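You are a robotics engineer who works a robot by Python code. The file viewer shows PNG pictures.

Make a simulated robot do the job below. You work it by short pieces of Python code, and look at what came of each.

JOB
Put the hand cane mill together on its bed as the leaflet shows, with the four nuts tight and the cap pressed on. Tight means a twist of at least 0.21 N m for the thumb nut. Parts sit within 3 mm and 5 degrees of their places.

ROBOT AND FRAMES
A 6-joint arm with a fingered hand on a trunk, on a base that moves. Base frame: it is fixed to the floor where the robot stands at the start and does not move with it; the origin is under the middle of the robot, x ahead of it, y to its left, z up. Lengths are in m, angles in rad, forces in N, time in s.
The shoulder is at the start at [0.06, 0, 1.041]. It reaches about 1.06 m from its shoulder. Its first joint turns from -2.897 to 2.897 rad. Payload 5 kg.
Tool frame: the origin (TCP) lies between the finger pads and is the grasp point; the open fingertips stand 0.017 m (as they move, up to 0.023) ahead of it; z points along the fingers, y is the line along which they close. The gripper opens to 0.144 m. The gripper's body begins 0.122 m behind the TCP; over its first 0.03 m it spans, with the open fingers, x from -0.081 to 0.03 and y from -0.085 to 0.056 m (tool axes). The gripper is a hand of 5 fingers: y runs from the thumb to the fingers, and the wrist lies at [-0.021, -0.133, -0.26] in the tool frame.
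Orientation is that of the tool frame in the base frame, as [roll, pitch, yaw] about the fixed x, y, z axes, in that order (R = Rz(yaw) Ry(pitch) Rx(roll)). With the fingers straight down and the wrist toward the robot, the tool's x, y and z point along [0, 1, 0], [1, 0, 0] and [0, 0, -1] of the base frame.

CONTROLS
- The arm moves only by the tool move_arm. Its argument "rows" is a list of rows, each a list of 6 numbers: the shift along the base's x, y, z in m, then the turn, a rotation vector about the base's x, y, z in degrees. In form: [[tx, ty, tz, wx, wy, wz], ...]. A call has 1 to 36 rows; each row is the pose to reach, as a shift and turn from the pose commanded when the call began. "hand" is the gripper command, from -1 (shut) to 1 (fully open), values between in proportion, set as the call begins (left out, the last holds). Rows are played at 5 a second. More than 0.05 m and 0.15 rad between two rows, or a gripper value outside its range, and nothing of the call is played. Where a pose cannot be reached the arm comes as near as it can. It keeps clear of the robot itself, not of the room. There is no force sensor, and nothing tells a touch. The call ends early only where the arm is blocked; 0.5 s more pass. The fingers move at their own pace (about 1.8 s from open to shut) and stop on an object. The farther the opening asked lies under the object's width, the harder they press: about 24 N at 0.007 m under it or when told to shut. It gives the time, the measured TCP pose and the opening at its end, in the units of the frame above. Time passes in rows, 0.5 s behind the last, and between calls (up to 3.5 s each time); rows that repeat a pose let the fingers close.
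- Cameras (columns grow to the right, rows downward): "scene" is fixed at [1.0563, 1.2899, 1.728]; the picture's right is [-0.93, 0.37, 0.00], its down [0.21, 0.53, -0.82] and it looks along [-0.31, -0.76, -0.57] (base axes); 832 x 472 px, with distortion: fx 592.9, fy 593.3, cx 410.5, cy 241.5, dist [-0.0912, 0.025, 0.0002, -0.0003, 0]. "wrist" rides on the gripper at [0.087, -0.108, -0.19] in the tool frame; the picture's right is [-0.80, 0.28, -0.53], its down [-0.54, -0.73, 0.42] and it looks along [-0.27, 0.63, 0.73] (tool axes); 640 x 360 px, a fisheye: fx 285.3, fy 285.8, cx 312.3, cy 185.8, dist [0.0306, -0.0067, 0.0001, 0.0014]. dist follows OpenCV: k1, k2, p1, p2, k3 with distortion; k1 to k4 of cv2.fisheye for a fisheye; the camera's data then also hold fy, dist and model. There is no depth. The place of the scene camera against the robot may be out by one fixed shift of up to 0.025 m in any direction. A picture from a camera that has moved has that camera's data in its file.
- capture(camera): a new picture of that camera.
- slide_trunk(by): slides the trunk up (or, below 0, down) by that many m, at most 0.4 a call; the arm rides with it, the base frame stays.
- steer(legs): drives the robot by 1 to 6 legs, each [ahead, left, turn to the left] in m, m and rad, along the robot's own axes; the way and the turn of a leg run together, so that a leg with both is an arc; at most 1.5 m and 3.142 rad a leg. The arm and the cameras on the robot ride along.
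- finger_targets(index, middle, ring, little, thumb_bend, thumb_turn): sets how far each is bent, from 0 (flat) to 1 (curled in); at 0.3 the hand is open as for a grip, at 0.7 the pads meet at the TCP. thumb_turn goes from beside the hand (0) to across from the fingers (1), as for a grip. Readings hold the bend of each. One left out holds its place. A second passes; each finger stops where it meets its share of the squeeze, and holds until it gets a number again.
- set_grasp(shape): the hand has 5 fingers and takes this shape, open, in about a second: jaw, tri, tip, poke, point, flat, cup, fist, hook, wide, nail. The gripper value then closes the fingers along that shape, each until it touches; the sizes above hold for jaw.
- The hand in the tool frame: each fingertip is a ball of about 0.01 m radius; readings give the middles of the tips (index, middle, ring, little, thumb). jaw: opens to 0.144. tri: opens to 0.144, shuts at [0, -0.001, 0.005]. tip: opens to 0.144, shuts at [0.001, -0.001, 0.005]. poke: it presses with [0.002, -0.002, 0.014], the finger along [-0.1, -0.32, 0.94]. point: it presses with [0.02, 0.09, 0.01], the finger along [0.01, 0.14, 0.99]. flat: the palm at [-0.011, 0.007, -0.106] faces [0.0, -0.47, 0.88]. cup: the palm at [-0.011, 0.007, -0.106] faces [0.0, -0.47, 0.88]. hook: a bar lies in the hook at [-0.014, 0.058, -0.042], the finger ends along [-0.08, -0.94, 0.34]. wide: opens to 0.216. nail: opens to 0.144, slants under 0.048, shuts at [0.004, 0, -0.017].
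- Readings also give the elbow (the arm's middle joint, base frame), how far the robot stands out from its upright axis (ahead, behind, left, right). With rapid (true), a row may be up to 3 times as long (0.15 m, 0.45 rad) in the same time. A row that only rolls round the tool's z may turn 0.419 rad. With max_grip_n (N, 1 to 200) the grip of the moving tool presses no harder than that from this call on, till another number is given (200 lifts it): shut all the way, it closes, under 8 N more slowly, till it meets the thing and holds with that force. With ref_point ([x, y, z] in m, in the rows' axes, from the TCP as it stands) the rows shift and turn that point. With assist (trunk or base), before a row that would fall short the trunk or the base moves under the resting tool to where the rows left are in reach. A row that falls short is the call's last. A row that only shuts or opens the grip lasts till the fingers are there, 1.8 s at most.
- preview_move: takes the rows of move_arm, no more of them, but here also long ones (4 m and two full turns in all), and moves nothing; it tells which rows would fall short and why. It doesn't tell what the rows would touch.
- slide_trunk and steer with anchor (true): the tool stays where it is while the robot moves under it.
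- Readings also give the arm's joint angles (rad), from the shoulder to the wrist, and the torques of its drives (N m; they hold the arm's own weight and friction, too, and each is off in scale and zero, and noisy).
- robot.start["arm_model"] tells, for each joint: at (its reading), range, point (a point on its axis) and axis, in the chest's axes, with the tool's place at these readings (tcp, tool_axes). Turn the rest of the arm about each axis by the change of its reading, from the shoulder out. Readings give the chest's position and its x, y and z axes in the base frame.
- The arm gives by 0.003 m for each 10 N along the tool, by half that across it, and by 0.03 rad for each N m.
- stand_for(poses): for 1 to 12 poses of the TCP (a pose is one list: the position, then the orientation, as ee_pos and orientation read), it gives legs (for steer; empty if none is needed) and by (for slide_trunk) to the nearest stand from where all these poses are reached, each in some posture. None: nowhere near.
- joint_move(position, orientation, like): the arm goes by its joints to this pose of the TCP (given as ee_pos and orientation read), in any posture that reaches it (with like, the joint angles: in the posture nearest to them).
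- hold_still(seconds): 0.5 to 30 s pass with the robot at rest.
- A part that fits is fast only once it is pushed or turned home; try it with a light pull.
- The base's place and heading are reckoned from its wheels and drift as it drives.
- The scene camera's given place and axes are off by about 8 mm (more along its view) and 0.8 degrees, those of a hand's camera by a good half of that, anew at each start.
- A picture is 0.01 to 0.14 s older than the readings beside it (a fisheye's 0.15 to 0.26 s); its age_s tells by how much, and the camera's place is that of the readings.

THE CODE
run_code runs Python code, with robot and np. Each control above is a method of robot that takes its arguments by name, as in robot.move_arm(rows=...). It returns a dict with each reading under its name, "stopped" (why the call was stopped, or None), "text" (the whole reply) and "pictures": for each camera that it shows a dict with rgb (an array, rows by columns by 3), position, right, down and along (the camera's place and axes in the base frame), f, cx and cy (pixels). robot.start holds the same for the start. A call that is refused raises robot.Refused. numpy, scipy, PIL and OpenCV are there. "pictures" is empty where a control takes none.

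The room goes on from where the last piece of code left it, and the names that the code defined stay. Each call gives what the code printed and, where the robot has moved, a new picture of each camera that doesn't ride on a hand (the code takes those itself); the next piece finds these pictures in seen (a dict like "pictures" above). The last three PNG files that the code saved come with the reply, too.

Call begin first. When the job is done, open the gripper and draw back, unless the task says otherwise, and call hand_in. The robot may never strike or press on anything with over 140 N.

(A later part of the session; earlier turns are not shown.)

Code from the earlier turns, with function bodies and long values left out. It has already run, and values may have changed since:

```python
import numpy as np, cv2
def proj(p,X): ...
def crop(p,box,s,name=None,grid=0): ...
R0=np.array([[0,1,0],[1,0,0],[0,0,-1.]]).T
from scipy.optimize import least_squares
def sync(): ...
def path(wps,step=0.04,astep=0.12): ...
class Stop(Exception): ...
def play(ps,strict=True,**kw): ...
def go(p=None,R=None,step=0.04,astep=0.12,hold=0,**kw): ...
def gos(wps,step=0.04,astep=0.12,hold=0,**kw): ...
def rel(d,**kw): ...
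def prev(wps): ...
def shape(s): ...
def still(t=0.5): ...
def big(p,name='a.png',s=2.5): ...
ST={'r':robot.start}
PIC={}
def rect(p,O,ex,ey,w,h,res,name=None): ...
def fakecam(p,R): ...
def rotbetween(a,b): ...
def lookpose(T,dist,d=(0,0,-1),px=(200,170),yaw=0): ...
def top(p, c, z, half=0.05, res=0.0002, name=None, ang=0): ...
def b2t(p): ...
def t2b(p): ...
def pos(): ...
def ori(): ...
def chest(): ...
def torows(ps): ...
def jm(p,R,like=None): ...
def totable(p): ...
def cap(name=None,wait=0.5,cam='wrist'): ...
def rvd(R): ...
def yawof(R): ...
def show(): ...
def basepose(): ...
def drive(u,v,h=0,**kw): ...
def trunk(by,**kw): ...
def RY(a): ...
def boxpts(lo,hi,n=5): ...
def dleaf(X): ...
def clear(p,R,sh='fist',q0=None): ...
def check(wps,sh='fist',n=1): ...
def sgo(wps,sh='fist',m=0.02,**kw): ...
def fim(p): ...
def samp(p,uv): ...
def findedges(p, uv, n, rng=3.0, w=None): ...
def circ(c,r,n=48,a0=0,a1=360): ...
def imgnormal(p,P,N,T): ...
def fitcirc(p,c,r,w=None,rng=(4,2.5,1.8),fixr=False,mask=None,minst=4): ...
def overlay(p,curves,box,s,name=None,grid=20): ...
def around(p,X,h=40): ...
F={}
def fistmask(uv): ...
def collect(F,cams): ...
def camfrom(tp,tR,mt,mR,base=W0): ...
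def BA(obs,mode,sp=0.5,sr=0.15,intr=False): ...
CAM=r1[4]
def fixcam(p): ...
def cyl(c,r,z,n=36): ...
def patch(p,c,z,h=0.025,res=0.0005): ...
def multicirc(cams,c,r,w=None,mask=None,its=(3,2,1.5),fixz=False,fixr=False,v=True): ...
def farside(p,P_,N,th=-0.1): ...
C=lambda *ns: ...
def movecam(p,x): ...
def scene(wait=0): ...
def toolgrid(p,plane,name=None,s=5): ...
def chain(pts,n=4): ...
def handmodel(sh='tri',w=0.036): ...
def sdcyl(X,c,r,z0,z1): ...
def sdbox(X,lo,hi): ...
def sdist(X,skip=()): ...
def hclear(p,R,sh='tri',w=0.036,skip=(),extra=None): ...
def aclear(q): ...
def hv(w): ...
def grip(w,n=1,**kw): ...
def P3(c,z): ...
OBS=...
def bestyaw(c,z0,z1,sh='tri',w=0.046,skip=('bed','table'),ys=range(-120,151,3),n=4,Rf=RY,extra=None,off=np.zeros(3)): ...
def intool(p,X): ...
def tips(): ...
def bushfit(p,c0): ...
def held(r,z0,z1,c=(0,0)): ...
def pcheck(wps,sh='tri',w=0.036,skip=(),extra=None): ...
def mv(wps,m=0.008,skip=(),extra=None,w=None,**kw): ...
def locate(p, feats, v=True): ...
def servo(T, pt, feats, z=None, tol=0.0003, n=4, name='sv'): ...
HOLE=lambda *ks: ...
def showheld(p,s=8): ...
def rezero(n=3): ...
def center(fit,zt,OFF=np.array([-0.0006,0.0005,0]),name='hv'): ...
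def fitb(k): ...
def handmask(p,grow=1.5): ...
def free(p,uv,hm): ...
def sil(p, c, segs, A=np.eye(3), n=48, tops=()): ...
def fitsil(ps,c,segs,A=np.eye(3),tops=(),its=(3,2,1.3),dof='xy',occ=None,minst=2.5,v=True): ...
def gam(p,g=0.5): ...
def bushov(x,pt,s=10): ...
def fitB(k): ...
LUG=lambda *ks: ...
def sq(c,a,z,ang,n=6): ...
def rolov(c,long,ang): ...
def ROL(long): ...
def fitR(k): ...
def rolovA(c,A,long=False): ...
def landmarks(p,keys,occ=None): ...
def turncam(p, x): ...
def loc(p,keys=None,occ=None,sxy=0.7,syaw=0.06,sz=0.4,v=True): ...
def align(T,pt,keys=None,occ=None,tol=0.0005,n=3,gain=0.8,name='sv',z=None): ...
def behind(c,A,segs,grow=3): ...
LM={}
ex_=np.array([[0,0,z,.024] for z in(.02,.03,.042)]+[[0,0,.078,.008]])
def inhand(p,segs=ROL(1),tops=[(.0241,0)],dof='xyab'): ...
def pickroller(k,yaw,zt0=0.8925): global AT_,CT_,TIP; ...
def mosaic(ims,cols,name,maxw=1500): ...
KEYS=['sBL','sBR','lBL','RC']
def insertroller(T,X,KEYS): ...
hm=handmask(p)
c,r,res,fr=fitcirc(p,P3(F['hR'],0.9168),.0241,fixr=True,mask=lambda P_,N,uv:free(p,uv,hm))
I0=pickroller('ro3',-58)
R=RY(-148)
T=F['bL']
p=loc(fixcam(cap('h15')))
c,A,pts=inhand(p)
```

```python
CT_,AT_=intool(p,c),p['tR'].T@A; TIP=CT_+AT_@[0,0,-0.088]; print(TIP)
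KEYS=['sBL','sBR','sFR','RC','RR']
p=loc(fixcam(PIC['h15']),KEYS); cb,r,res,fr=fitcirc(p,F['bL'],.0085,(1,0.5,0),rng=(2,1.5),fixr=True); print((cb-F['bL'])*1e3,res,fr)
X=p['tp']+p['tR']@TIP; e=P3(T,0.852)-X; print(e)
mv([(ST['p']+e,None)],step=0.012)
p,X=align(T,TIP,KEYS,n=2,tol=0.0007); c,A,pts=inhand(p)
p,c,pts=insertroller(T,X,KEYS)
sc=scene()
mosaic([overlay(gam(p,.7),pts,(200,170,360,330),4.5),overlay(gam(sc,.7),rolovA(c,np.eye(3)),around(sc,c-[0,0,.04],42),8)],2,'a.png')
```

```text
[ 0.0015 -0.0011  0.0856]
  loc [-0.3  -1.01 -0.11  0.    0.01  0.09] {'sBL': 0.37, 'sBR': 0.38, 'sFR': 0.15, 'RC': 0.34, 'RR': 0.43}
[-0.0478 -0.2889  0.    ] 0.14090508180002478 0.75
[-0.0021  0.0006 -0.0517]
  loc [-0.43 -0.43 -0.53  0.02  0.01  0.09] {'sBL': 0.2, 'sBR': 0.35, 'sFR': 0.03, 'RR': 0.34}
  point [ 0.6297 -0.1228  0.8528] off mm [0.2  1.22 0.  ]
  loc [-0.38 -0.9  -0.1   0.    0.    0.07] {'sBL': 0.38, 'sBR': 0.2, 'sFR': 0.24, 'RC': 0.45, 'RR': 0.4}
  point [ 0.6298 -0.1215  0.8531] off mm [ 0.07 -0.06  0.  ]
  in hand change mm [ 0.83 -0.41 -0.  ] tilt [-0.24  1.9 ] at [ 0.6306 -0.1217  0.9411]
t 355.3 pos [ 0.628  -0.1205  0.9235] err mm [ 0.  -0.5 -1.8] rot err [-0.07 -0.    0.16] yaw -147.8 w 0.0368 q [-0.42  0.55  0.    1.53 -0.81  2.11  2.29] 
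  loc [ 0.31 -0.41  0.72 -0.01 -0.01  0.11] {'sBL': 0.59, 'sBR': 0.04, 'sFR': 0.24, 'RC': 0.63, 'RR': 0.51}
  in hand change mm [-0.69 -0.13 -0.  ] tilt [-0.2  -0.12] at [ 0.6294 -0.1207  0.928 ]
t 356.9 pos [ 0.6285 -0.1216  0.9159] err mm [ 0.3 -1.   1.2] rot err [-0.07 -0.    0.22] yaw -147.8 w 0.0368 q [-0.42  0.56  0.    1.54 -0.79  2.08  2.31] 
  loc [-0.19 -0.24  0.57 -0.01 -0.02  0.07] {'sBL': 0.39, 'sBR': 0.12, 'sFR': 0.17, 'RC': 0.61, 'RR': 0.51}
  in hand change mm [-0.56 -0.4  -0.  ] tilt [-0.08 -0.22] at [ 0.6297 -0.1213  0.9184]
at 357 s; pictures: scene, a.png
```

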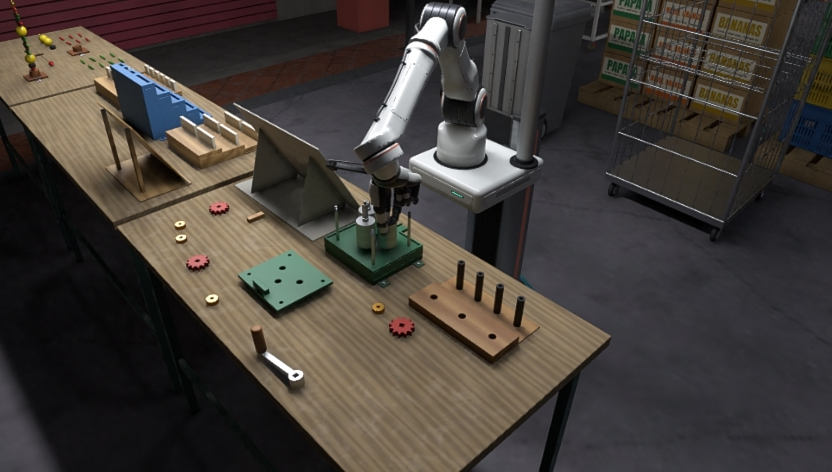

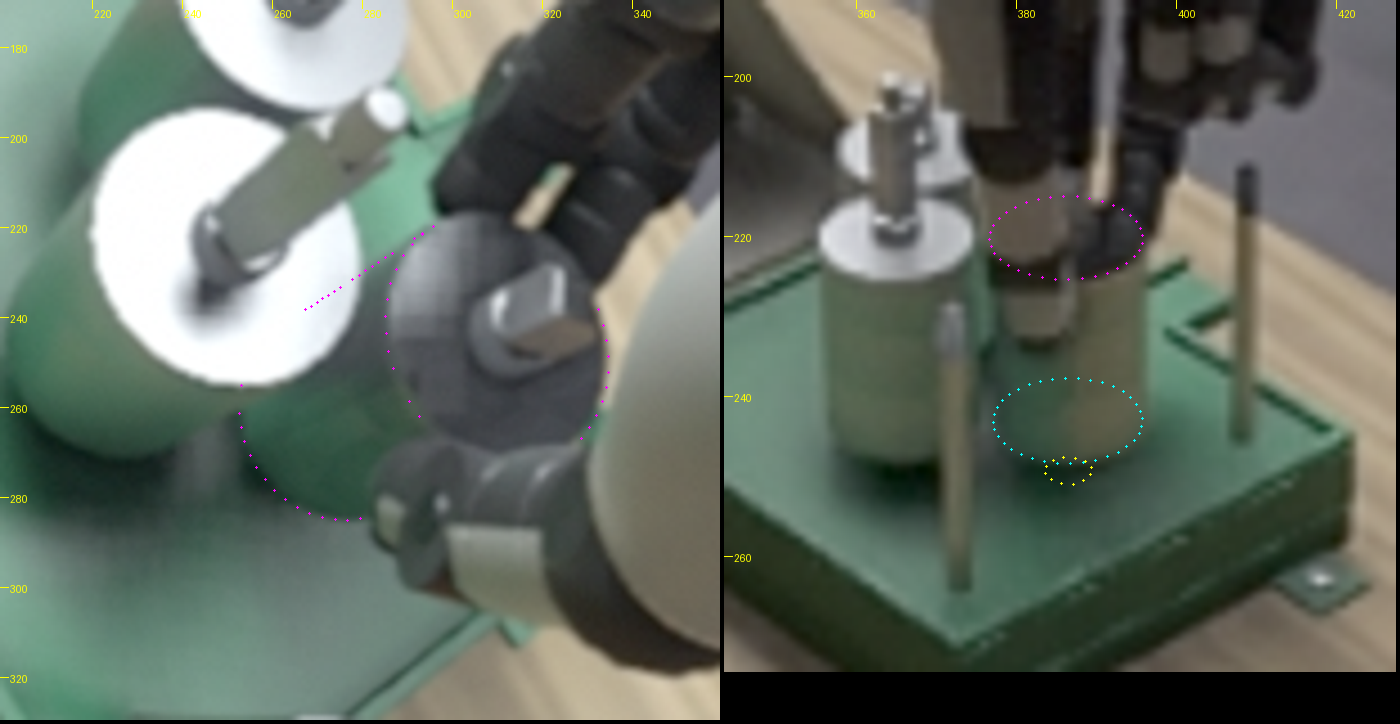

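```python
rel([0,0,-0.0008]); grip(0.056,3)
OBS['RL']=('c',F['hL'],0.024,0.8,0.917); OBS['RLs']=('c',F['hL'],0.008,0.8,0.94); del LM['bL']
mv([(P3(ST['p'],1.0),None)],skip=('RL',),step=0.015)
SK=['sFL','sBL','sFR','sBR']
ps=[loc(fixcam(cap('c9')),SK)]
mv([(np.array([0.63,-0.14,1.02]),None),(np.array([0.66,-0.2,1.03]),RY(-60))]); ps.append(loc(fixcam(cap('c10')),SK))
mv([(np.array([0.70,-0.21,1.03]),RY(20))]); ps.append(loc(fixcam(cap('c11')),SK))
fm=lambda p,P_,N:free(p,proj(p,P_),handmask(p))
for k in 'LCR':
    c,r=multicirc(ps,P3(F['h'+k],0.9168),.0241,None,mask=fm); F['R'+k]=c; LM['R'+k]=(c,.0241,None,False); print(k,((c-F['h'+k])*1e3).round(2))
overlay(ps[2],[x for k in 'LCR' for x in rolov(F['R'+k],k=='C',-0.4 if k=='C' else 44.6)[::3]],(110,200,300,360),6,'a.png')
for k in SK:
    print(k,bestyaw(F[k],0.918,1.02,w=0.03,skip=('bed','table',k),ys=range(-150,151,5)))
for k in ('sl1','sl4'):
    print(k,bestyaw(F[k],0.877,0.95,w=0.035,skip=('table',k),ys=range(-90,91,5)))
```

```text
loc [-0.42  0.11 -0.33  0.01  0.03  0.01] {'sBL': 0.33, 'sFR': 0.2, 'sBR': 0.52}
  loc [-0.48  0.02  0.03 -0.    0.    0.02] {'sBL': 0.09, 'sBR': 0.07}
  loc [-0.63 -0.36 -0.21 -0.01 -0.01  0.09] {'sFL': 0.39, 'sBL': 0.5}
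  circle [ 628.55 -121.02  917.75   24.23] res 0.15 121
L [-1.08  0.24 78.69]
  circle [ 666.89 -159.7   917.57   24.26] res 0.29 142
C [ 0.09 -0.67 78.44]
  circle [ 628.12 -196.34  917.44   24.25] res 0.24 133
R [-0.95 -0.14 78.4 ]
sFL [((0.0219, 'RL'), -140), ((0.0214, 'RL'), 65), ((-0.0062, 'RL'), 150), ((-0.0067, 'RL'), -45)]
sBL [((0.0358, 'RL'), 125), ((0.0206, 'RL'), 0), ((0.0182, 'RL'), 40), ((0.0064, 'RL'), -125)]
sFR [((0.0218, 'RR'), -65), ((0.0216, 'RR'), 140), ((-0.0063, 'RR'), -150), ((-0.0068, 'RR'), 35)]
sBR [((0.0182, 'RCs'), -130), ((0.0166, 'leaf'), -115), ((0.0129, 'leaf'), -75), ((0.0102, 'RC'), 85)]
sl1 [((0.0369, 'rack'), 5), ((0.0364, 'rack'), 20), ((0.0002, 'sl2'), -90)]
sl4 [((0.0374, 'rack'), -5), ((0.0023, 'sl3'), 85)]
at 370 s; pictures: scene, a.png
```

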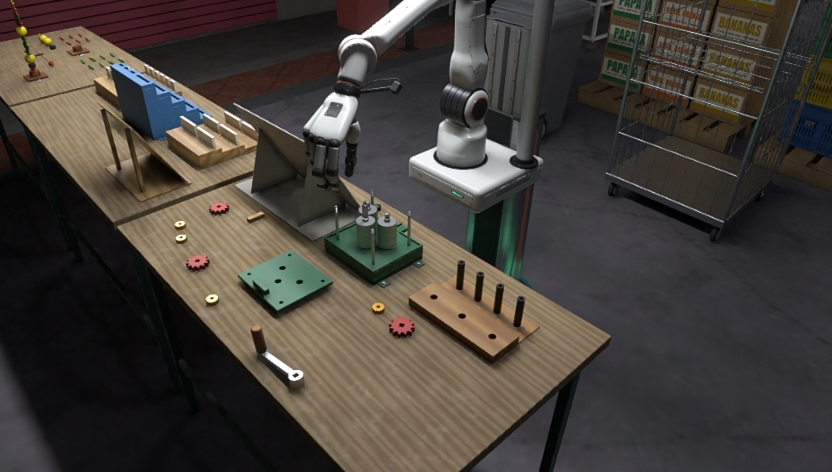

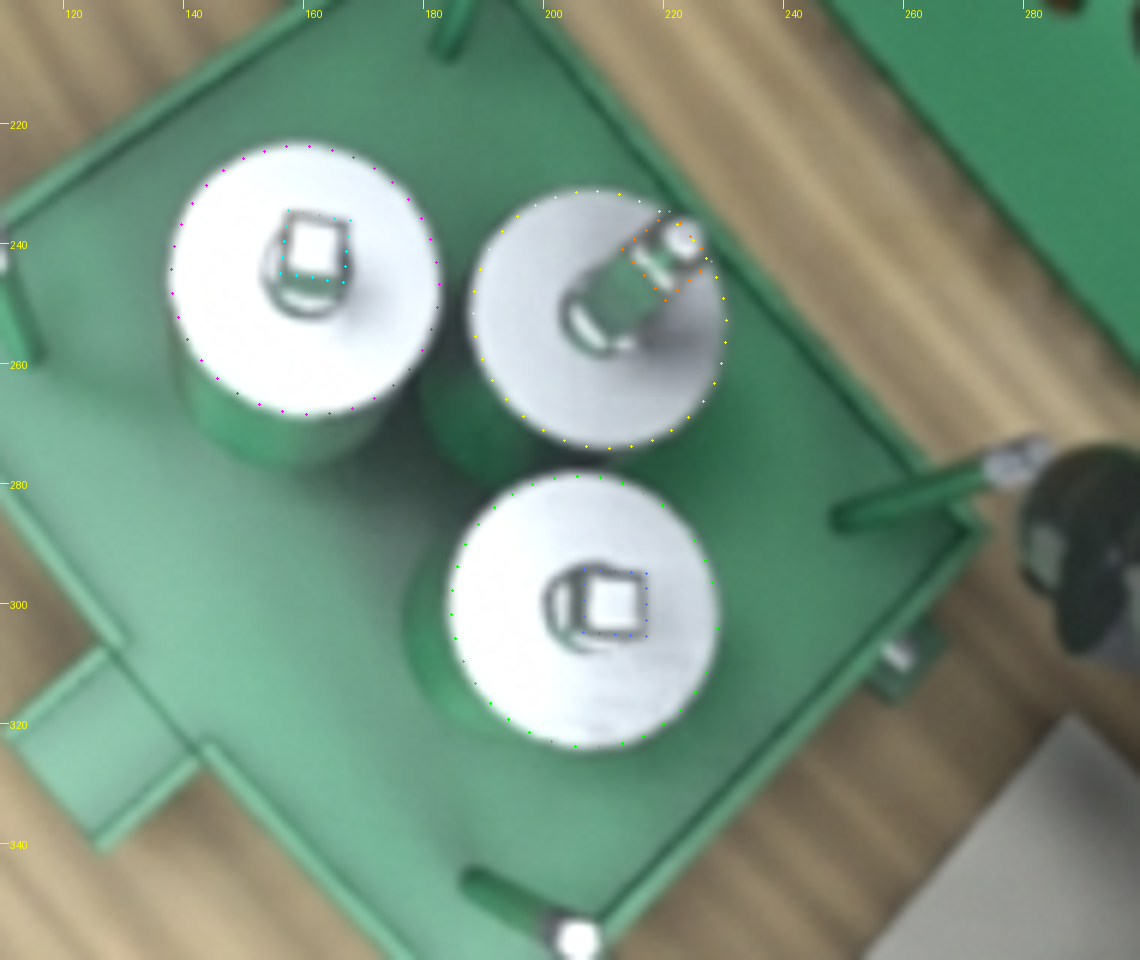

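```python
SLV=[(.0075,-.08,0)]
def fitS(k):
    def f(p):
        c,A,pts=fitsil(p,F[k],SLV,tops=[(.0043,0)],v=False); return c
    return f
def picksleeve(k,yaw=0,force=7):
    global CT_,AT_,TIP
    R=RY(yaw); grip(0.034)
    mv([(P3(ST['p'],1.03),None),(P3(F[k],1.0),R),(P3(F[k],0.915),R)],skip=(k,),step=0.03)
    O=np.array([-0.0002,0.002,0])
    p,c,d=center(fitS(k),0.878,OFF=O)
    mv([(ST['p']+d,None)],skip=(k,),step=0.015)
    p,c,d=center(fitS(k),0.878,OFF=O); zt=intool(p,c)[2]; c0=intool(p,c)
    I0=overlay(gam(p,.7),[cyl(c,.0075,c[2],16),cyl(c,.0075,c[2]-.08,16)],(255,190,345,290),6)
    if np.hypot(d[0],d[1])>0.0015: rel(d)
    grip(0,1,max_grip_n=force); still(1.5); print(tips())
    p=fixcam(cap('h16')); c,A,pts=fitsil(p,F[k],SLV,tops=[(.0043,0)],dof='xyab'); I1=overlay(gam(p,.7),pts,(255,190,345,290),6)
    CT_,AT_=intool(p,c),p['tR'].T@A
    rel([0,0,0.03],step=0.006); rel([0,0,0.04],step=0.015); del OBS[k]; print(tips())
    p=fixcam(cap('h17'))
    c,A,pts=fitsil(p,p['tp']+p['tR']@CT_,SLV,p['tR']@AT_,tops=[(.0043,0)],dof='xyab')
    CT_,AT_=intool(p,c),p['tR'].T@A; TIP=CT_+AT_@[0,0,-0.08]; print(CT_*1e3,TIP*1e3)
    return [I0,I1,overlay(gam(p,.7),pts,(255,190,345,290),6)]
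for k in('sl1','sl2','sl3','sl4'): F[k][2]=0.8815
mosaic(picksleeve('sl4'),3,'a.png')
```

```text
part [0.5807 0.0907 0.8815] in tool [ 1.5 -0.5 32.9] move [ -2.6   1.6 -36.4]
  part [0.5818 0.0908 0.8815] in tool [-0.8  2.5 -3.2] move [ 0.5 -0.6 -0.3]
[[13.5, 13.1, 5.8], [-12.0, 16.1, 4.6], [-0.5, -14.7, 3.3]]
  fit [0.5844 0.0915 0.8815] tilt [0.9 1.8] res 0.11 n 32
[[13.5, 13.1, 5.8], [-12.0, 16.1, 4.6], [-0.5, -14.7, 3.3]]
  fit [0.584  0.0916 0.9529] tilt [0.5 2.2] res 0.18 n 35
[ 0.007   5.2939 -3.2101] [ 0.8431  2.3754 76.7323]
at 384 s; pictures: scene, a.png
```

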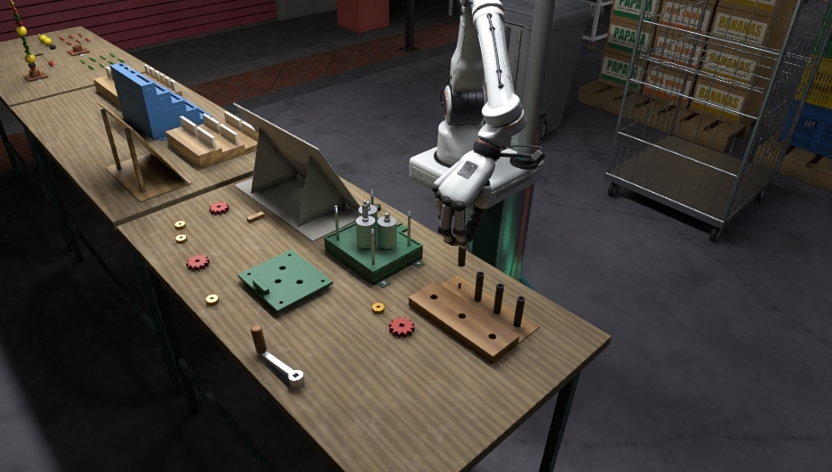

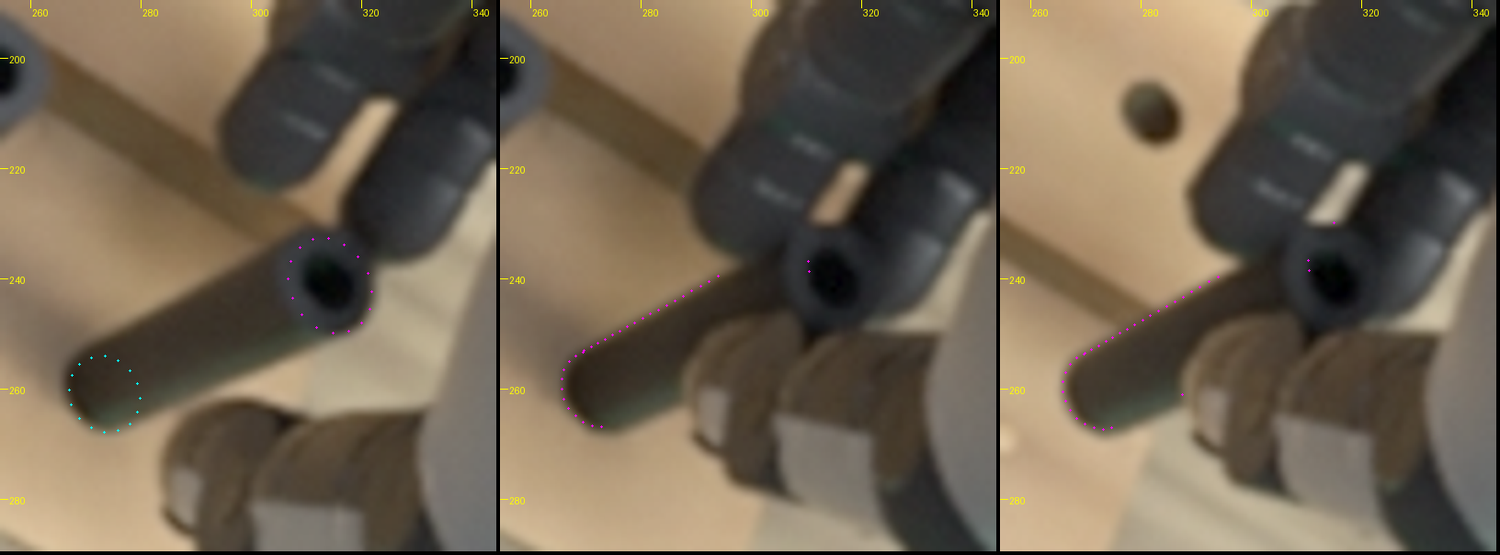

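```python
ph=fixcam(PIC['hv'])
for r in (.008,.0085,.009):
    print(r,end=''); c,A,pts=fitsil(ph,F['sl4'],[(r,-.08,0)])
    print(r,end=''); c,A,pts=fitsil([CAM['r1'],CAM['r0']],F['sl3'],[(r,-.08,0)])
RS=.0085; SLV=[(RS,-.08,0)]
def fitsleeve(p,v=True):
    c0=p['tp']+p['tR']@CT_; A=p['tR']@AT_
    ct,r,res,fr=fitcirc(p,c0,.0042,(1,1,1),rng=(3,1.8,1.4),minst=2)
    tip=c0+A@[0,0,-.08]
    for i in range(3):
        z=ct-tip; z/=np.linalg.norm(z); A=rotbetween(np.array([0,0,1.]),z)
        P_,N,T_=sil(p,ct,SLV,A,n=90); uv,n=imgnormal(p,P_@A.T+ct,N@A.T,T_@A.T); ok=free(p,uv,handmask(p))&(P_[:,2]<-.02)
        e,st=findedges(p,uv[ok],n[ok],2.5 if i==0 else 1.5,(1,1,1)); k=st>6; Pk,e,n=P_[ok][k],e[k],n[ok][k]
        f=lambda x:((proj(p,Pk@A.T+ct+np.outer(-Pk[:,2]/.08,[x[0]*1e-3,x[1]*1e-3,0])+x[2]*1e-3*N[ok][k]@A.T)-e)*n).sum(1)
        s=least_squares(lambda x:np.r_[f(x),x[2]*1.0],[0,0,0.],loss='cauchy',f_scale=.35); tip=tip+[s.x[0]*1e-3,s.x[1]*1e-3,0]
    z=ct-tip; A=rotbetween(np.array([0,0,1.]),z)
    if v: print('  top',(intool(p,ct)*1e3).round(1),'tip',(intool(p,tip)*1e3).round(1),'tilt',rvd(A)[:2].round(1),'dr %.2f res %.2f n %d bore %.1f %.2f'%(s.x[2],np.median(np.abs(s.fun)),len(s.fun),r*1e3,fr))
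    return ct,A,tip,[Pk@A.T+ct,cyl(ct,r,ct[2],16)]
p=fixcam(PIC['h17']); CT_=np.array([0,0.0035,-0.0032]); ct,A,tip,pts=fitsleeve(p); CT_,AT_,TIP=intool(p,ct),p['tR'].T@A,intool(p,tip)
I0=overlay(gam(p,.7),pts,(255,210,335,280),9)
T=F['sBL']; R=RY(0)
exs=np.array([[0,0.003,z,.0085] for z in(.02,.04,.06,.07)])
mv([(P3(ST['p'],1.07),None),(P3(T,0.985)-R@TIP,R),(P3(T,0.968)-R@TIP,R)],extra=exs,step=0.03)
p=loc(fixcam(cap('h18'))); ct,A,tip,pts=fitsleeve(p)
mosaic([I0,overlay(gam(p,.7),pts+[cyl(T,.003,T[2],12)],(220,200,340,310),6)],2,'a.png')
```

```text
0.008  fit [0.5826 0.092  0.8815] tilt [0. 0.] res 0.41 n 74
0.008  fit [0.5815 0.1507 0.8815] tilt [-0. -0.] res 0.28 n 135
0.0085  fit [0.5827 0.0914 0.8815] tilt [ 0. -0.] res 0.13 n 70
0.0085  fit [0.5824 0.1511 0.8815] tilt [-0. -0.] res 0.15 n 151
0.009  fit [0.5833 0.0909 0.8815] tilt [-0. -0.] res 0.30 n 70
0.009  fit [0.5826 0.1512 0.8815] tilt [ 0. -0.] res 0.30 n 158
  top [-1.1  3.7 -3.2] tip [-0.5  2.9 76.7] tilt [0.3 0.6] dr 0.14 res 0.09 n 55 bore 4.5 1.00
  loc [ 0.4  -0.19  0.1   0.01 -0.    0.  ] {'lFL': 0.03, 'lBL': 0.08, 'sBL': 0.11, 'sBR': 0.06, 'RC': 0.06}
  top [-0.2  3.2 -3.2] tip [-2.2  3.  76.8] tilt [-1.6  0.2] dr 0.16 res 0.06 n 55 bore 4.4 1.00
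at 387 s; pictures: scene, a.png
```

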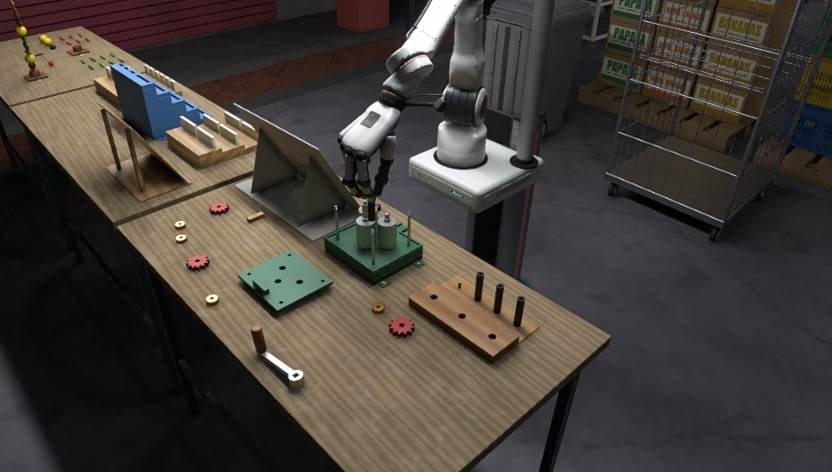

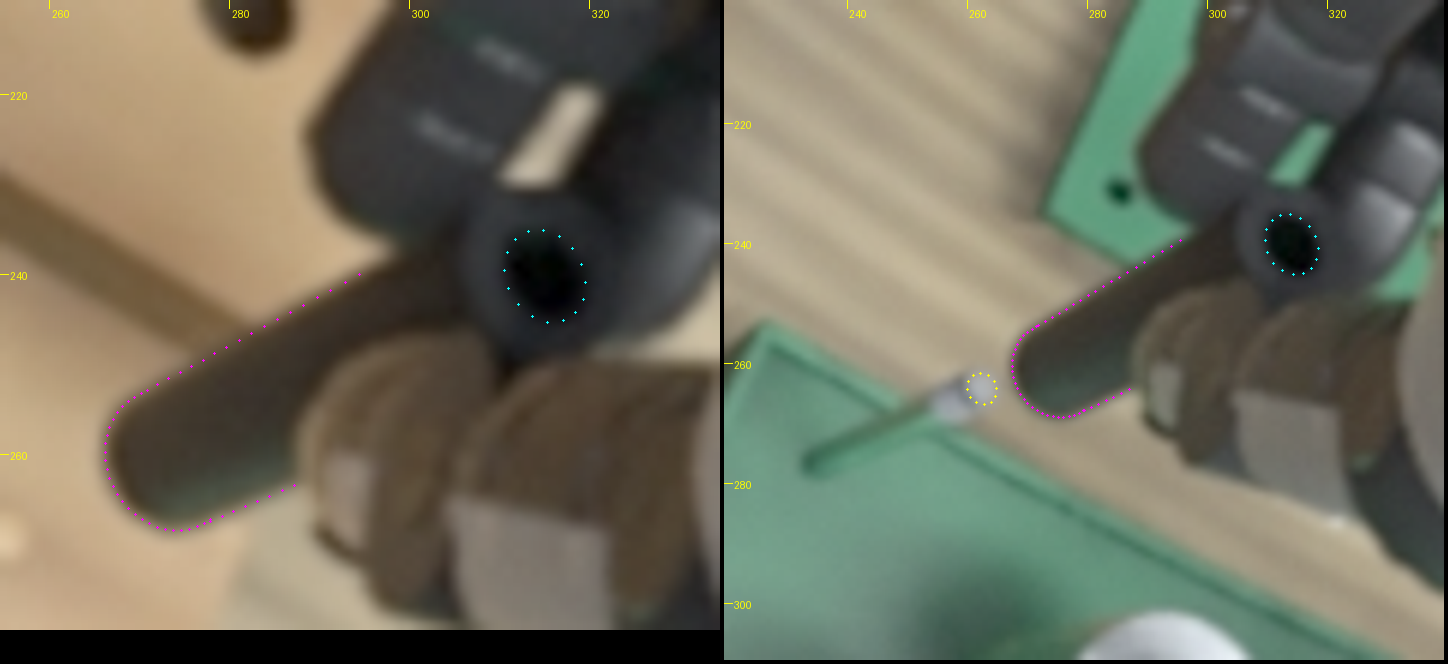

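```python
def sleevestate(KEYS,v=True):
    global CT_,AT_,TIP
    p=loc(fixcam(cap('sv')),KEYS,occ=None,v=v); ct,A,tip,pts=fitsleeve(p,v)
    CT_,AT_,TIP=intool(p,ct),p['tR'].T@A,intool(p,tip); return p,ct,tip,pts
def sleeveon(T,KEYS,p,ct,tip):
    rel(P3(T,0.947)-tip,step=0.01)
    for i in range(3):
        p,ct,tip,pts=sleevestate(KEYS); e=P3(T,0.9465)-tip; print('  off',(e*1e3).round(2))
        if np.hypot(e[0],e[1])<0.0008 or i==2: break
        rel(e*0.8)
    I=overlay(gam(p,.7),pts+[cyl(T,.003,T[2],12)],(240,210,340,300),6)
    c0=CT_.copy()
    rel(P3(e*0.6,0.936-tip[2]),step=0.0025)
    p,ct,tip,pts=sleevestate(KEYS); print('  tip-T',((tip-T)*1e3).round(1),'slip',((CT_-c0)*1e3).round(1))
    return p,ct,tip,[I,overlay(gam(p,.7),pts+[cyl(T,.003,T[2],12)],(240,210,340,300),6)]
KEYS=['lFL','lBL','sBR','sFL','RC']
p,ct,tip,ims=sleeveon(T,KEYS,p,ct,tip)
sc=scene(); mosaic(ims+[crop(gam(sc,.7),around(sc,T,27),10)],3,'a.png')
```

```text
loc [-0.23 -0.33  0.11  0.01 -0.01 -0.01] {'lFL': 0.05, 'lBL': 0.18, 'sBR': 0.08, 'RC': 0.11}
  top [-0.2  3.1 -3.2] tip [-2.   3.1 76.8] tilt [-1.4  0.1] dr 0.15 res 0.08 n 55 bore 4.4 1.00
  off [ 0.26 -0.83  0.08]
  loc [ 0.27 -0.11 -0.1  -0.   -0.01 -0.01] {'lFL': 0.12, 'lBL': 0.2, 'sBR': 0.17, 'RC': 0.16}
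  top [-0.1  3.1 -3.2] tip [-1.9  3.  76.8] tilt [-1.4  0.3] dr 0.12 res 0.09 n 55 bore 4.3 1.00
  off [-0.62 -0.42 -0.57]
  loc [ 0.36 -0.45  0.19 -0.01 -0.01  0.02] {'lFL': 0.09, 'lBL': 0.17, 'sBR': 0.16, 'RC': 0.19}
  top [-0.1  3.  -3.2] tip [-2.4  3.9 76.8] tilt [-1.7 -0.5] dr 0.17 res 0.06 n 55 bore 4.4 1.00
  tip-T [ 0.5 -0.6 -7.2] slip [-0.  -0.1  0. ]
at 392 s; pictures: scene, a.png
```

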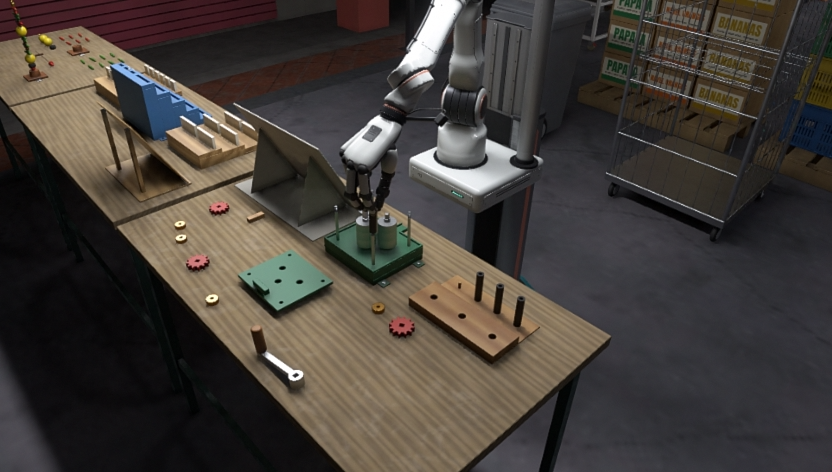

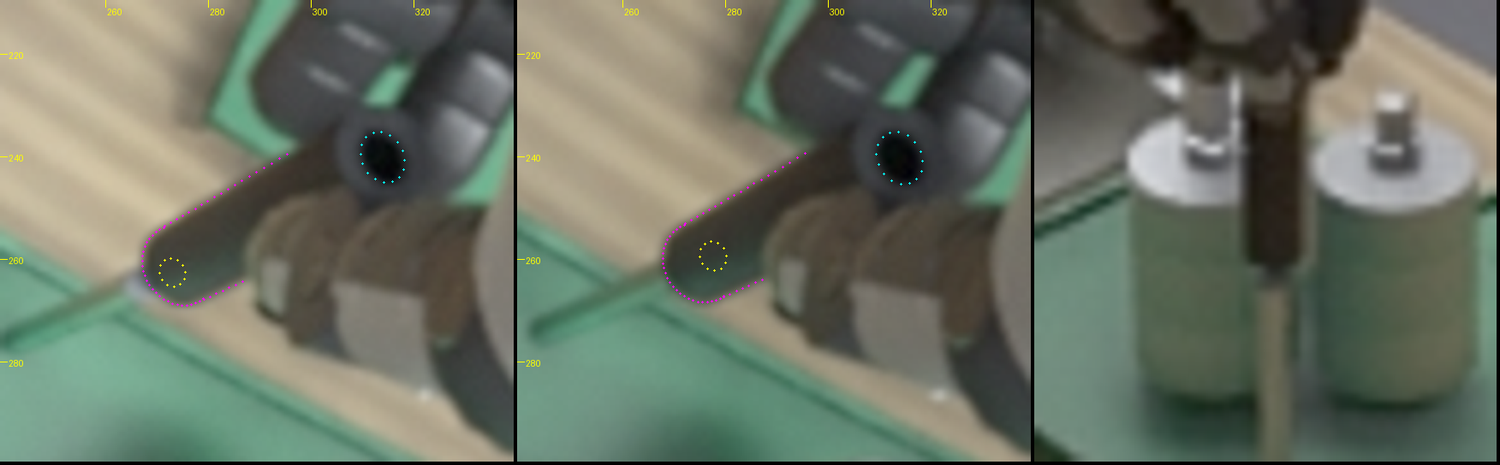

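```python
def sleevedown(T,k,ct,zend=0.923):
    e=P3(T,ct[2]-0.02)-ct
    rel(e,step=0.005)
    mv([(ST['p']+[0,0,zend-ct[2]+0.02],None)],skip=(k,),step=0.01); show()
    p=fixcam(cap('sv')); I=crop(gam(p,.7),(240,200,350,300),5)
    grip(0.032,3)
    OBS['S'+k[1:]]=('c',T,RS,0.8,0.92)
    mv([(P3(ST['p'],0.99),None)],skip=(k,'S'+k[1:]),step=0.015)
    p=loc(fixcam(cap('sv'))); 
    return [I,overlay(gam(p,.7),[cyl(T,RS,0.919,16),cyl(T,RS,0.839,16),cyl(T,.003,T[2],8)],around(p,P3(T,0.9),45),5.5)]
ims=sleevedown(T,'sBL',ct)
ims+=picksleeve('sl3')[2:]
mosaic(ims,3,'a.png')
```

```text
t 395.1 pos [ 0.702  -0.0857  0.919 ] err mm [ 0.1  0.3 -0.8] rot err [-0.06  0.09  0.16] yaw 0.2 w 0.0055 q [-0.41  0.12  0.    2.16 -0.85  0.41  0.94] 
  loc [-0.9  -0.42  0.02  0.04 -0.01 -0.  ] {'lFL': 0.05, 'lBL': 0.33, 'sBL': 0.28}
  part [0.5825 0.1524 0.8815] in tool [ 2.3  0.4 33.7] move [ -1.7   2.4 -37.2]
  part [0.5831 0.151  0.8815] in tool [-1.7  2.2 -3.2] move [ 0.2 -1.5 -0.3]
[[12.2, 8.4, 5.4], [-13.2, 15.2, 5.8], [1.0, -16.6, 5.0]]
  fit [0.5754 0.1558 0.8815] tilt [-3.6 -6.2] res 0.12 n 48
[[12.8, 8.5, 4.4], [-13.2, 15.2, 5.8], [-0.1, -16.3, 4.7]]
  fit [0.5746 0.1556 0.9503] tilt [-4.  -5.9] res 0.13 n 51
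[ 3.5933 -6.1052 -3.1977] [-1.7639  2.1354 76.1962]
at 412 s; pictures: scene, a.png
```

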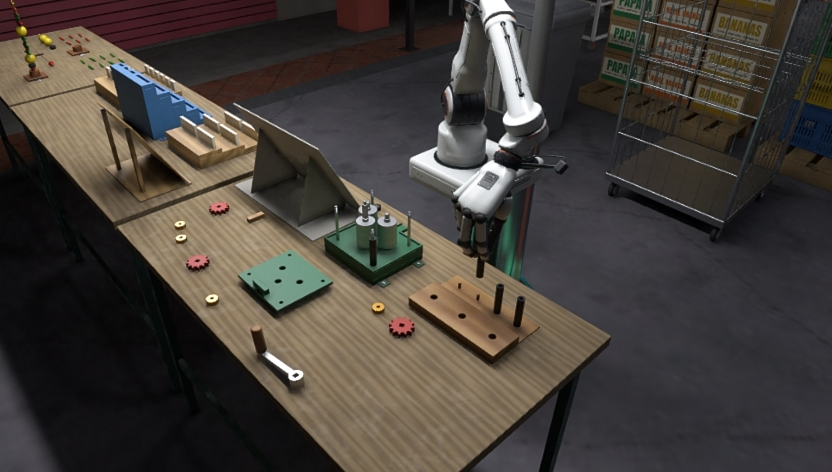

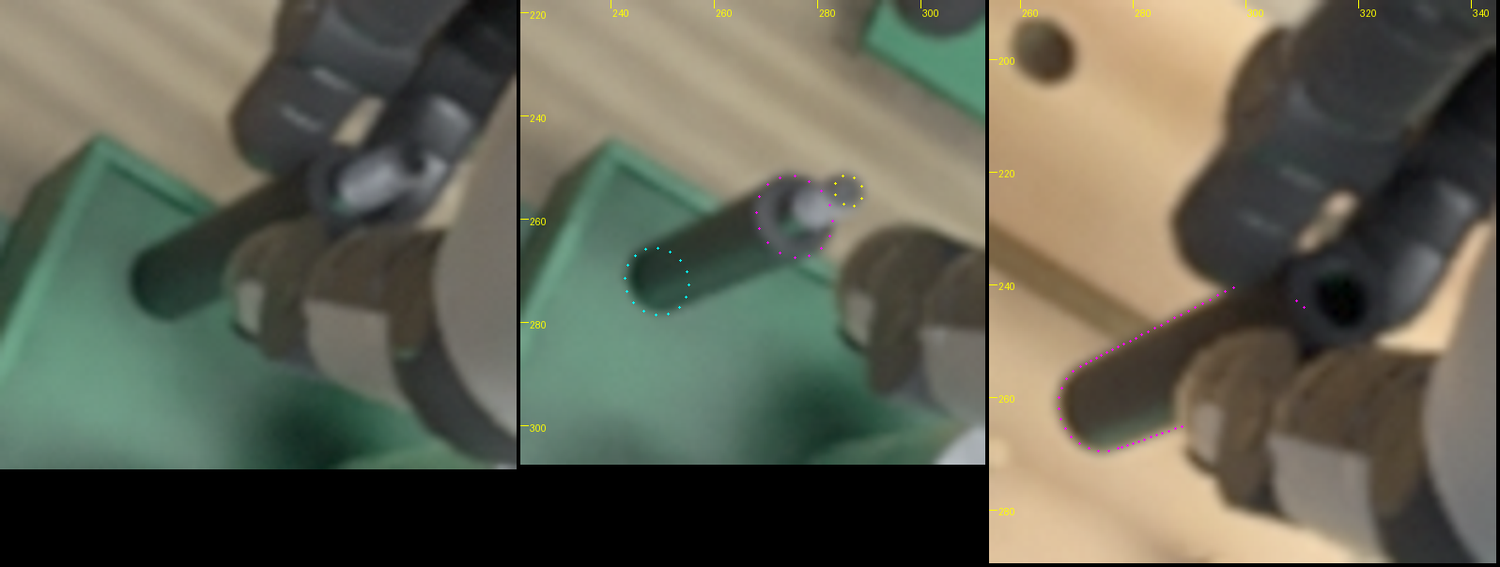

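```python
CT_=np.array([-0.002,0.0015,-0.0032]); AT_=R0.T@np.eye(3)
p=fixcam(PIC['h17']); ct,A,tip,pts=fitsleeve(p); CT_,AT_,TIP=intool(p,ct),p['tR'].T@A,intool(p,tip)
def tostud(k,yaw,KEYS,via=()):
    T=F[k]; R=RY(yaw)
    mv([(P3(ST['p'],1.07),None)]+list(via)+[(P3(T,0.99)-R@TIP,R),(P3(T,0.968)-R@TIP,R)],extra=exs,step=0.03,m=0.004)
    p,ct,tip,pts=sleevestate(KEYS+[k]); print('  tip-T',((tip-T)*1e3).round(1))
    return p,ct,tip,overlay(gam(p,.7),pts+[cyl(T,.003,T[2],12)],(170,150,350,330),3)
k='sFL'; T=F[k]; KEYS=['lFL','lBL','sBL','sFR','RL']
p,ct,tip,I0=tostud(k,65,KEYS)
p,ct,tip,ims=sleeveon(T,KEYS,p,ct,tip)
sc=scene(); mosaic([I0]+ims+[crop(gam(sc,.7),around(sc,T,27),10)],4,'a.png')
```

```text
top [-3.7  2.5 -3.2] tip [-1.8  2.2 76.8] tilt [1.2 0.3] dr 0.15 res 0.07 n 56 bore 4.4 0.98
  loc [ 0.23 -0.52 -0.   -0.01 -0.   -0.  ] {'sFL': 0.05}
  top [-3.1  2.7 -3.2] tip [-2.3  0.8 76.8] tilt [-0.9  1. ] dr -0.19 res 0.16 n 56 bore 4.6 0.83
  tip-T [ 1.1 -3.2 25.9]
  no landmarks
  top [-3.1  2.6 -3.2] tip [-2.5  1.  76.8] tilt [-0.8  0.8] dr -0.25 res 0.16 n 55 bore 4.6 0.85
  off [ 1.07 -0.8  -0.86]
  no landmarks
  top [-3.1  2.7 -3.2] tip [-2.6  1.2 76.8] tilt [-0.8  0.7] dr -0.25 res 0.14 n 56 bore 4.6 0.83
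  off [-0.57 -0.37  0.27]
  no landmarks
  top [-3.   2.6 -3.2] tip [-2.1  2.3 76.8] tilt [0.2 0.6] dr -0.18 res 0.13 n 56 bore 4.6 0.81
  tip-T [ 0.1  0.5 -7.2] slip [ 0.  -0.1 -0. ]
at 420 s; pictures: scene, a.png
```

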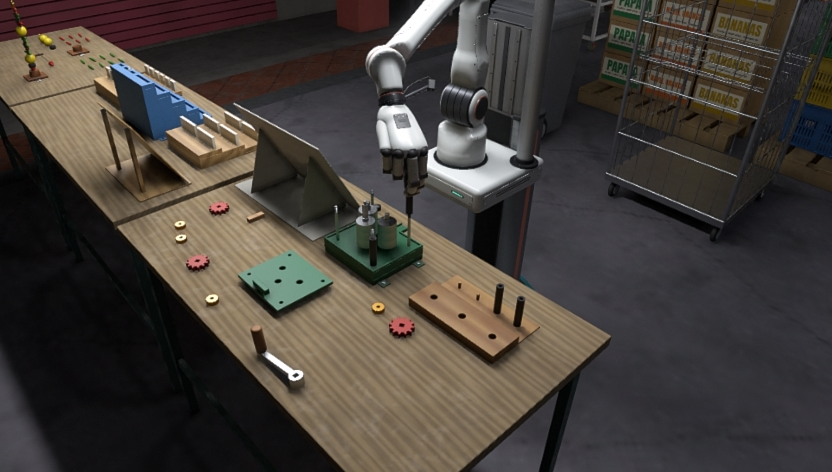

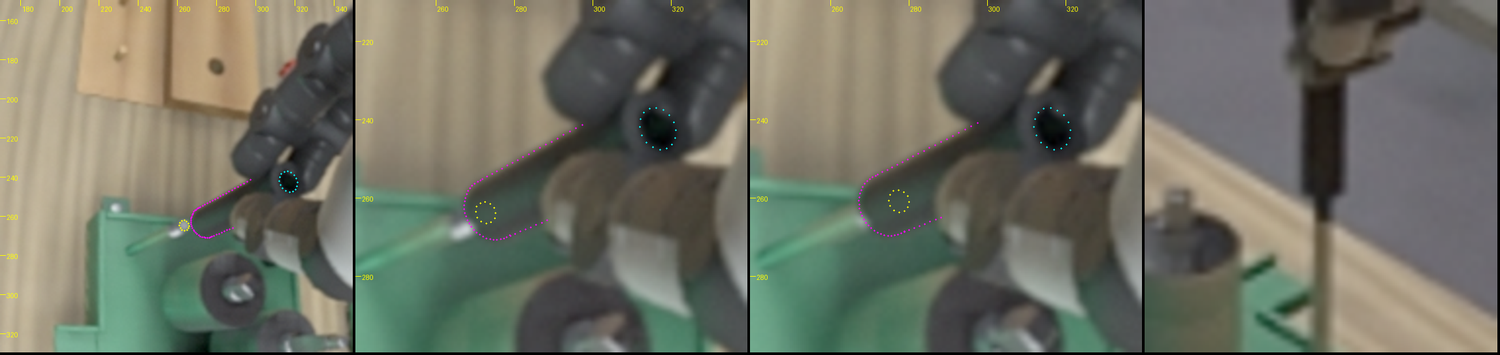

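```python
ims=sleevedown(T,k,ct)
def picksleeve(k,yaw=0,force=7):
    global CT_,AT_,TIP
    R=RY(yaw); grip(0.034)
    mv([(P3(ST['p'],1.03),None),(P3(F[k],1.0),R),(P3(F[k],0.915),R)],skip=(k,),step=0.03)
    O=np.array([0.0,0.0025,0]); fs=lambda p:fitcirc(p,F[k],.0044,(1,1,1),rng=(3,1.8,1.4),minst=2)[0]
    p,c,d=center(fs,0.878,OFF=O)
    mv([(ST['p']+d,None)],skip=(k,),step=0.015)
    p,c,d=center(fs,0.878,OFF=O); CT_=intool(p,c)
    if np.hypot(d[0],d[1])>0.0012: rel(d*0.8); p,c,d=center(fs,0.878,OFF=O); CT_=intool(p,c)
    grip(0,1,max_grip_n=force); still(1.5); print(tips()); AT_=R0.T@np.eye(3)
    rel([0,0,0.02],step=0.005); rel([0,0,0.05],step=0.015); del OBS[k]
    p=fixcam(cap('h17')); ct,A,tip,pts=fitsleeve(p); CT_,AT_,TIP=intool(p,ct),p['tR'].T@A,intool(p,tip)
    return overlay(gam(p,.7),pts,(255,190,345,290),5)
ims.append(picksleeve('sl2'))
k='sFR'; T=F[k]; KEYS=['lFL','lBL','sBL','sBR','RL','RC','RR']
p,ct,tip,I0=tostud(k,-65,KEYS,via=[(np.array([0.59,-0.1,1.075]),RY(-50))])
mosaic(ims[1:]+[I0],3,'a.png')
```

```text
t 423.6 pos [ 0.582  -0.0871  0.9192] err mm [ 0.8 -1.4 -0.4] rot err [-0.01  0.07  0.01] yaw 65.0 w 0.0072 q [-0.16 -0.02  0.    2.32  0.72  0.79 -1.88] 
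  loc [ 0.48  0.35  0.18  0.06 -0.07  0.02] {'lFL': 0.03, 'sFL': 0.21, 'lBL': 0.89}
  part [0.5822 0.2112 0.8815] in tool [ 1.  -0.9 33.1] move [ -3.4   1.1 -36.6]
  part [0.5823 0.2115 0.8815] in tool [ 0.3  3.1 -3.1] move [ 0.6  0.3 -0.4]
[[12.5, 9.9, 5.6], [-11.6, 12.9, 4.6], [0.4, -18.5, 3.3]]
  top [ 0.6  2.9 -3.1] tip [-2.4  1.9 76.9] tilt [-2.   0.7] dr 0.01 res 0.17 n 53 bore 5.5 0.42
  loc [ 0.58  0.38  0.51  0.04 -0.04 -0.03] {'lBL': 0.16, 'sBL': 0.25, 'sBR': 0.27, 'RL': 0.25, 'RC': 0.02, 'RR': 0.45, 'sFR': 0.25}
  top [-1.4  1.9 -3.1] tip [-1.9 -0.1 76.9] tilt [1.4 1. ] dr -0.09 res 0.14 n 57 bore 4.6 0.98
  tip-T [-0.9  1.2 26.2]
at 445 s; pictures: scene, a.png
```

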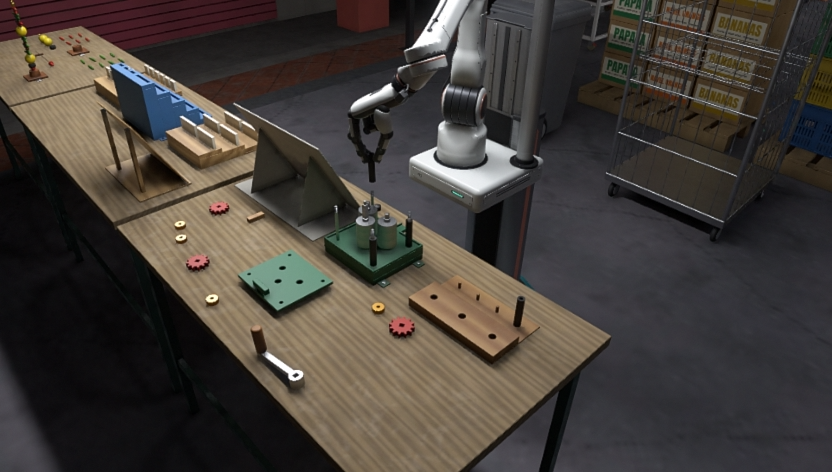

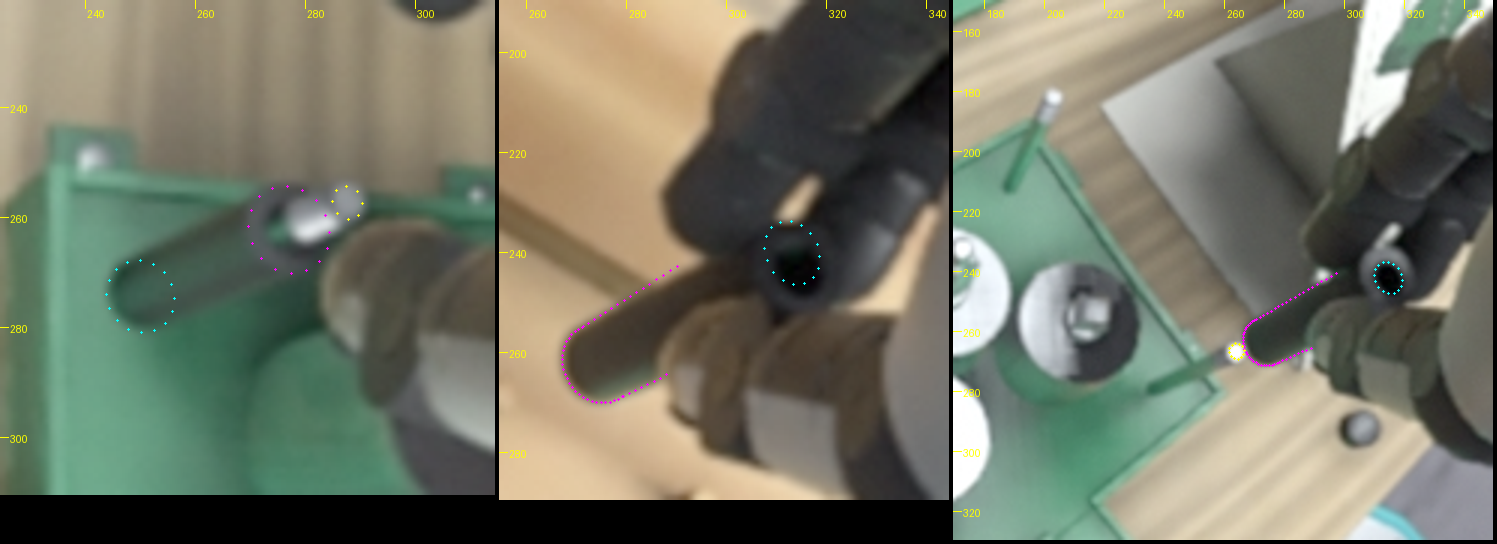

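```python
p,ct,tip,ims=sleeveon(T,KEYS,p,ct,tip)
sc=scene(); mosaic(ims+[crop(gam(sc,.7),around(sc,T,27),9)],3,'a.png')
```

```text
loc [-0.01  0.5   0.76  0.04 -0.03 -0.03] {'lBL': 0.14, 'sBL': 0.36, 'sBR': 0.14, 'RL': 0.32, 'RC': 0.05, 'RR': 0.25}
  top [-1.4  1.9 -3.1] tip [-1.9  0.  76.9] tilt [1.4 0.9] dr 0.04 res 0.09 n 56 bore 4.7 1.00
  off [-0.07 -0.27 -0.17]
  loc [ 0.29  0.36  0.79  0.03 -0.01 -0.02] {'lBL': 0.02, 'sBL': 0.5, 'sBR': 0.14, 'RL': 0.25, 'RC': 0.04, 'RR': 0.28}
  top [-1.7  1.8 -3.1] tip [-0.5 -0.3 76.9] tilt [ 2.1 -0.3] dr 0.11 res 0.07 n 57 bore 4.6 1.00
  tip-T [ 2.2  1.9 -3.2] slip [-0.2 -0.1 -0. ]
at 449 s; pictures: scene, a.png
```

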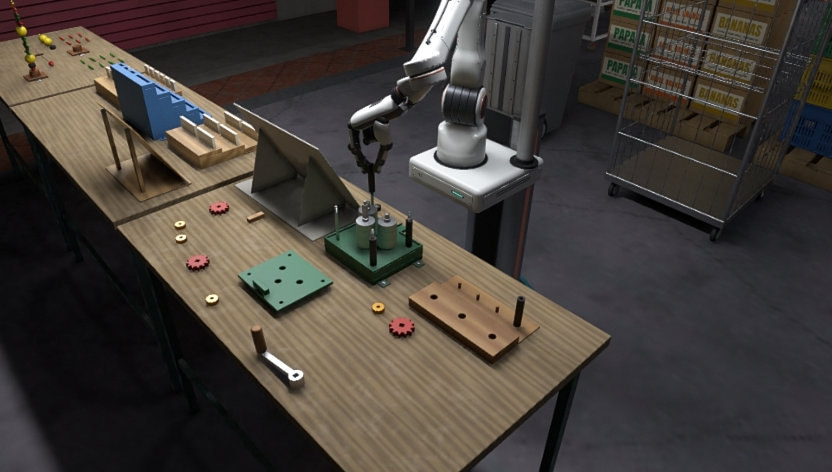

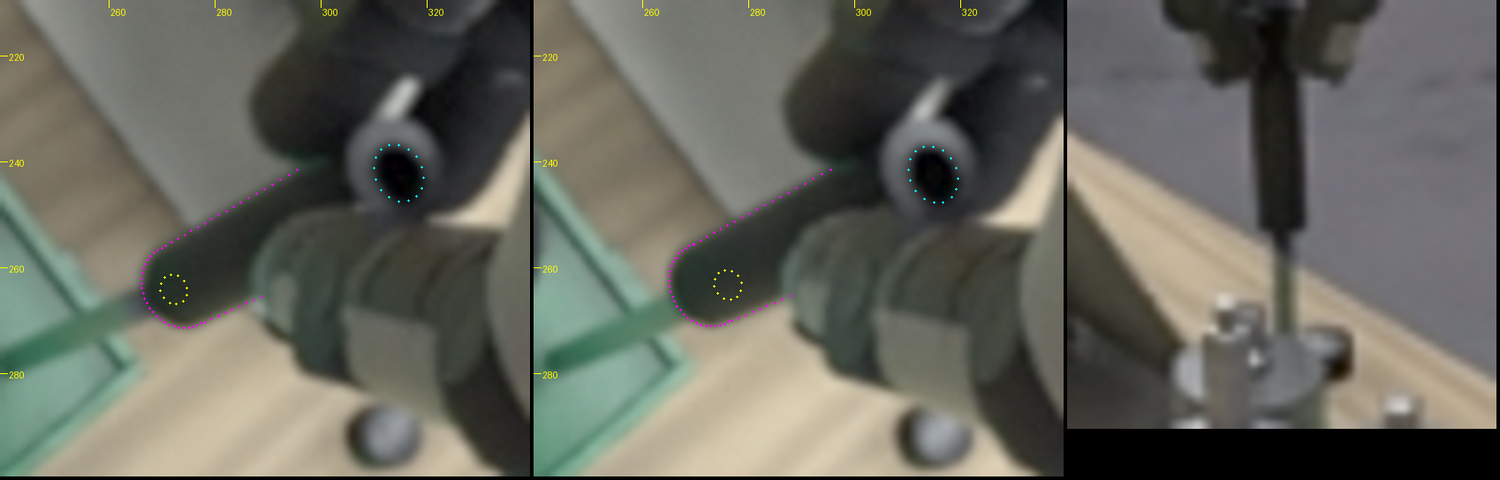

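```python
show(); print(ST['r']['joint torques'],tips()); print(PIC['sv']['tp'],PIC['sv']['cp'])
sc=scene()
A=p['tR']@AT_
I1=overlay(gam(sc,.6),[cyl(T,.003,T[2],8),cyl(tip,RS,tip[2],12),cyl(ct,RS,ct[2],12),np.linspace(P3(T,0.86),T,12)],around(sc,T+[0,0,.02],26),14)
I2=overlay(gam(p,.6),[cyl(T,.003,T[2],8),cyl(tip,RS,tip[2],12),np.linspace(P3(T,0.84),T,22)],(225,235,295,290),11)
mosaic([I1,I2],2,'a.png')
```

```text
t 448.8 pos [ 0.587  -0.2296  1.0161] err mm [ 0.5 -0.7  3.9] rot err [ 0.38 -0.2   0.01] yaw -65.0 w 0.0044 q [-0.44 -0.18  0.    2.21 -1.1   1.43  1.46] 
[0.45, -9.39, -0.01, -12.68, -1.05, -0.08, 0.01] [[13.7, 9.0, 5.8], [-11.5, 11.7, 6.0], [0.7, -17.0, 4.1]]
[ 0.587  -0.2296  1.0161] [ 0.5865 -0.229   1.0122]
at 449 s; pictures: a.png
```

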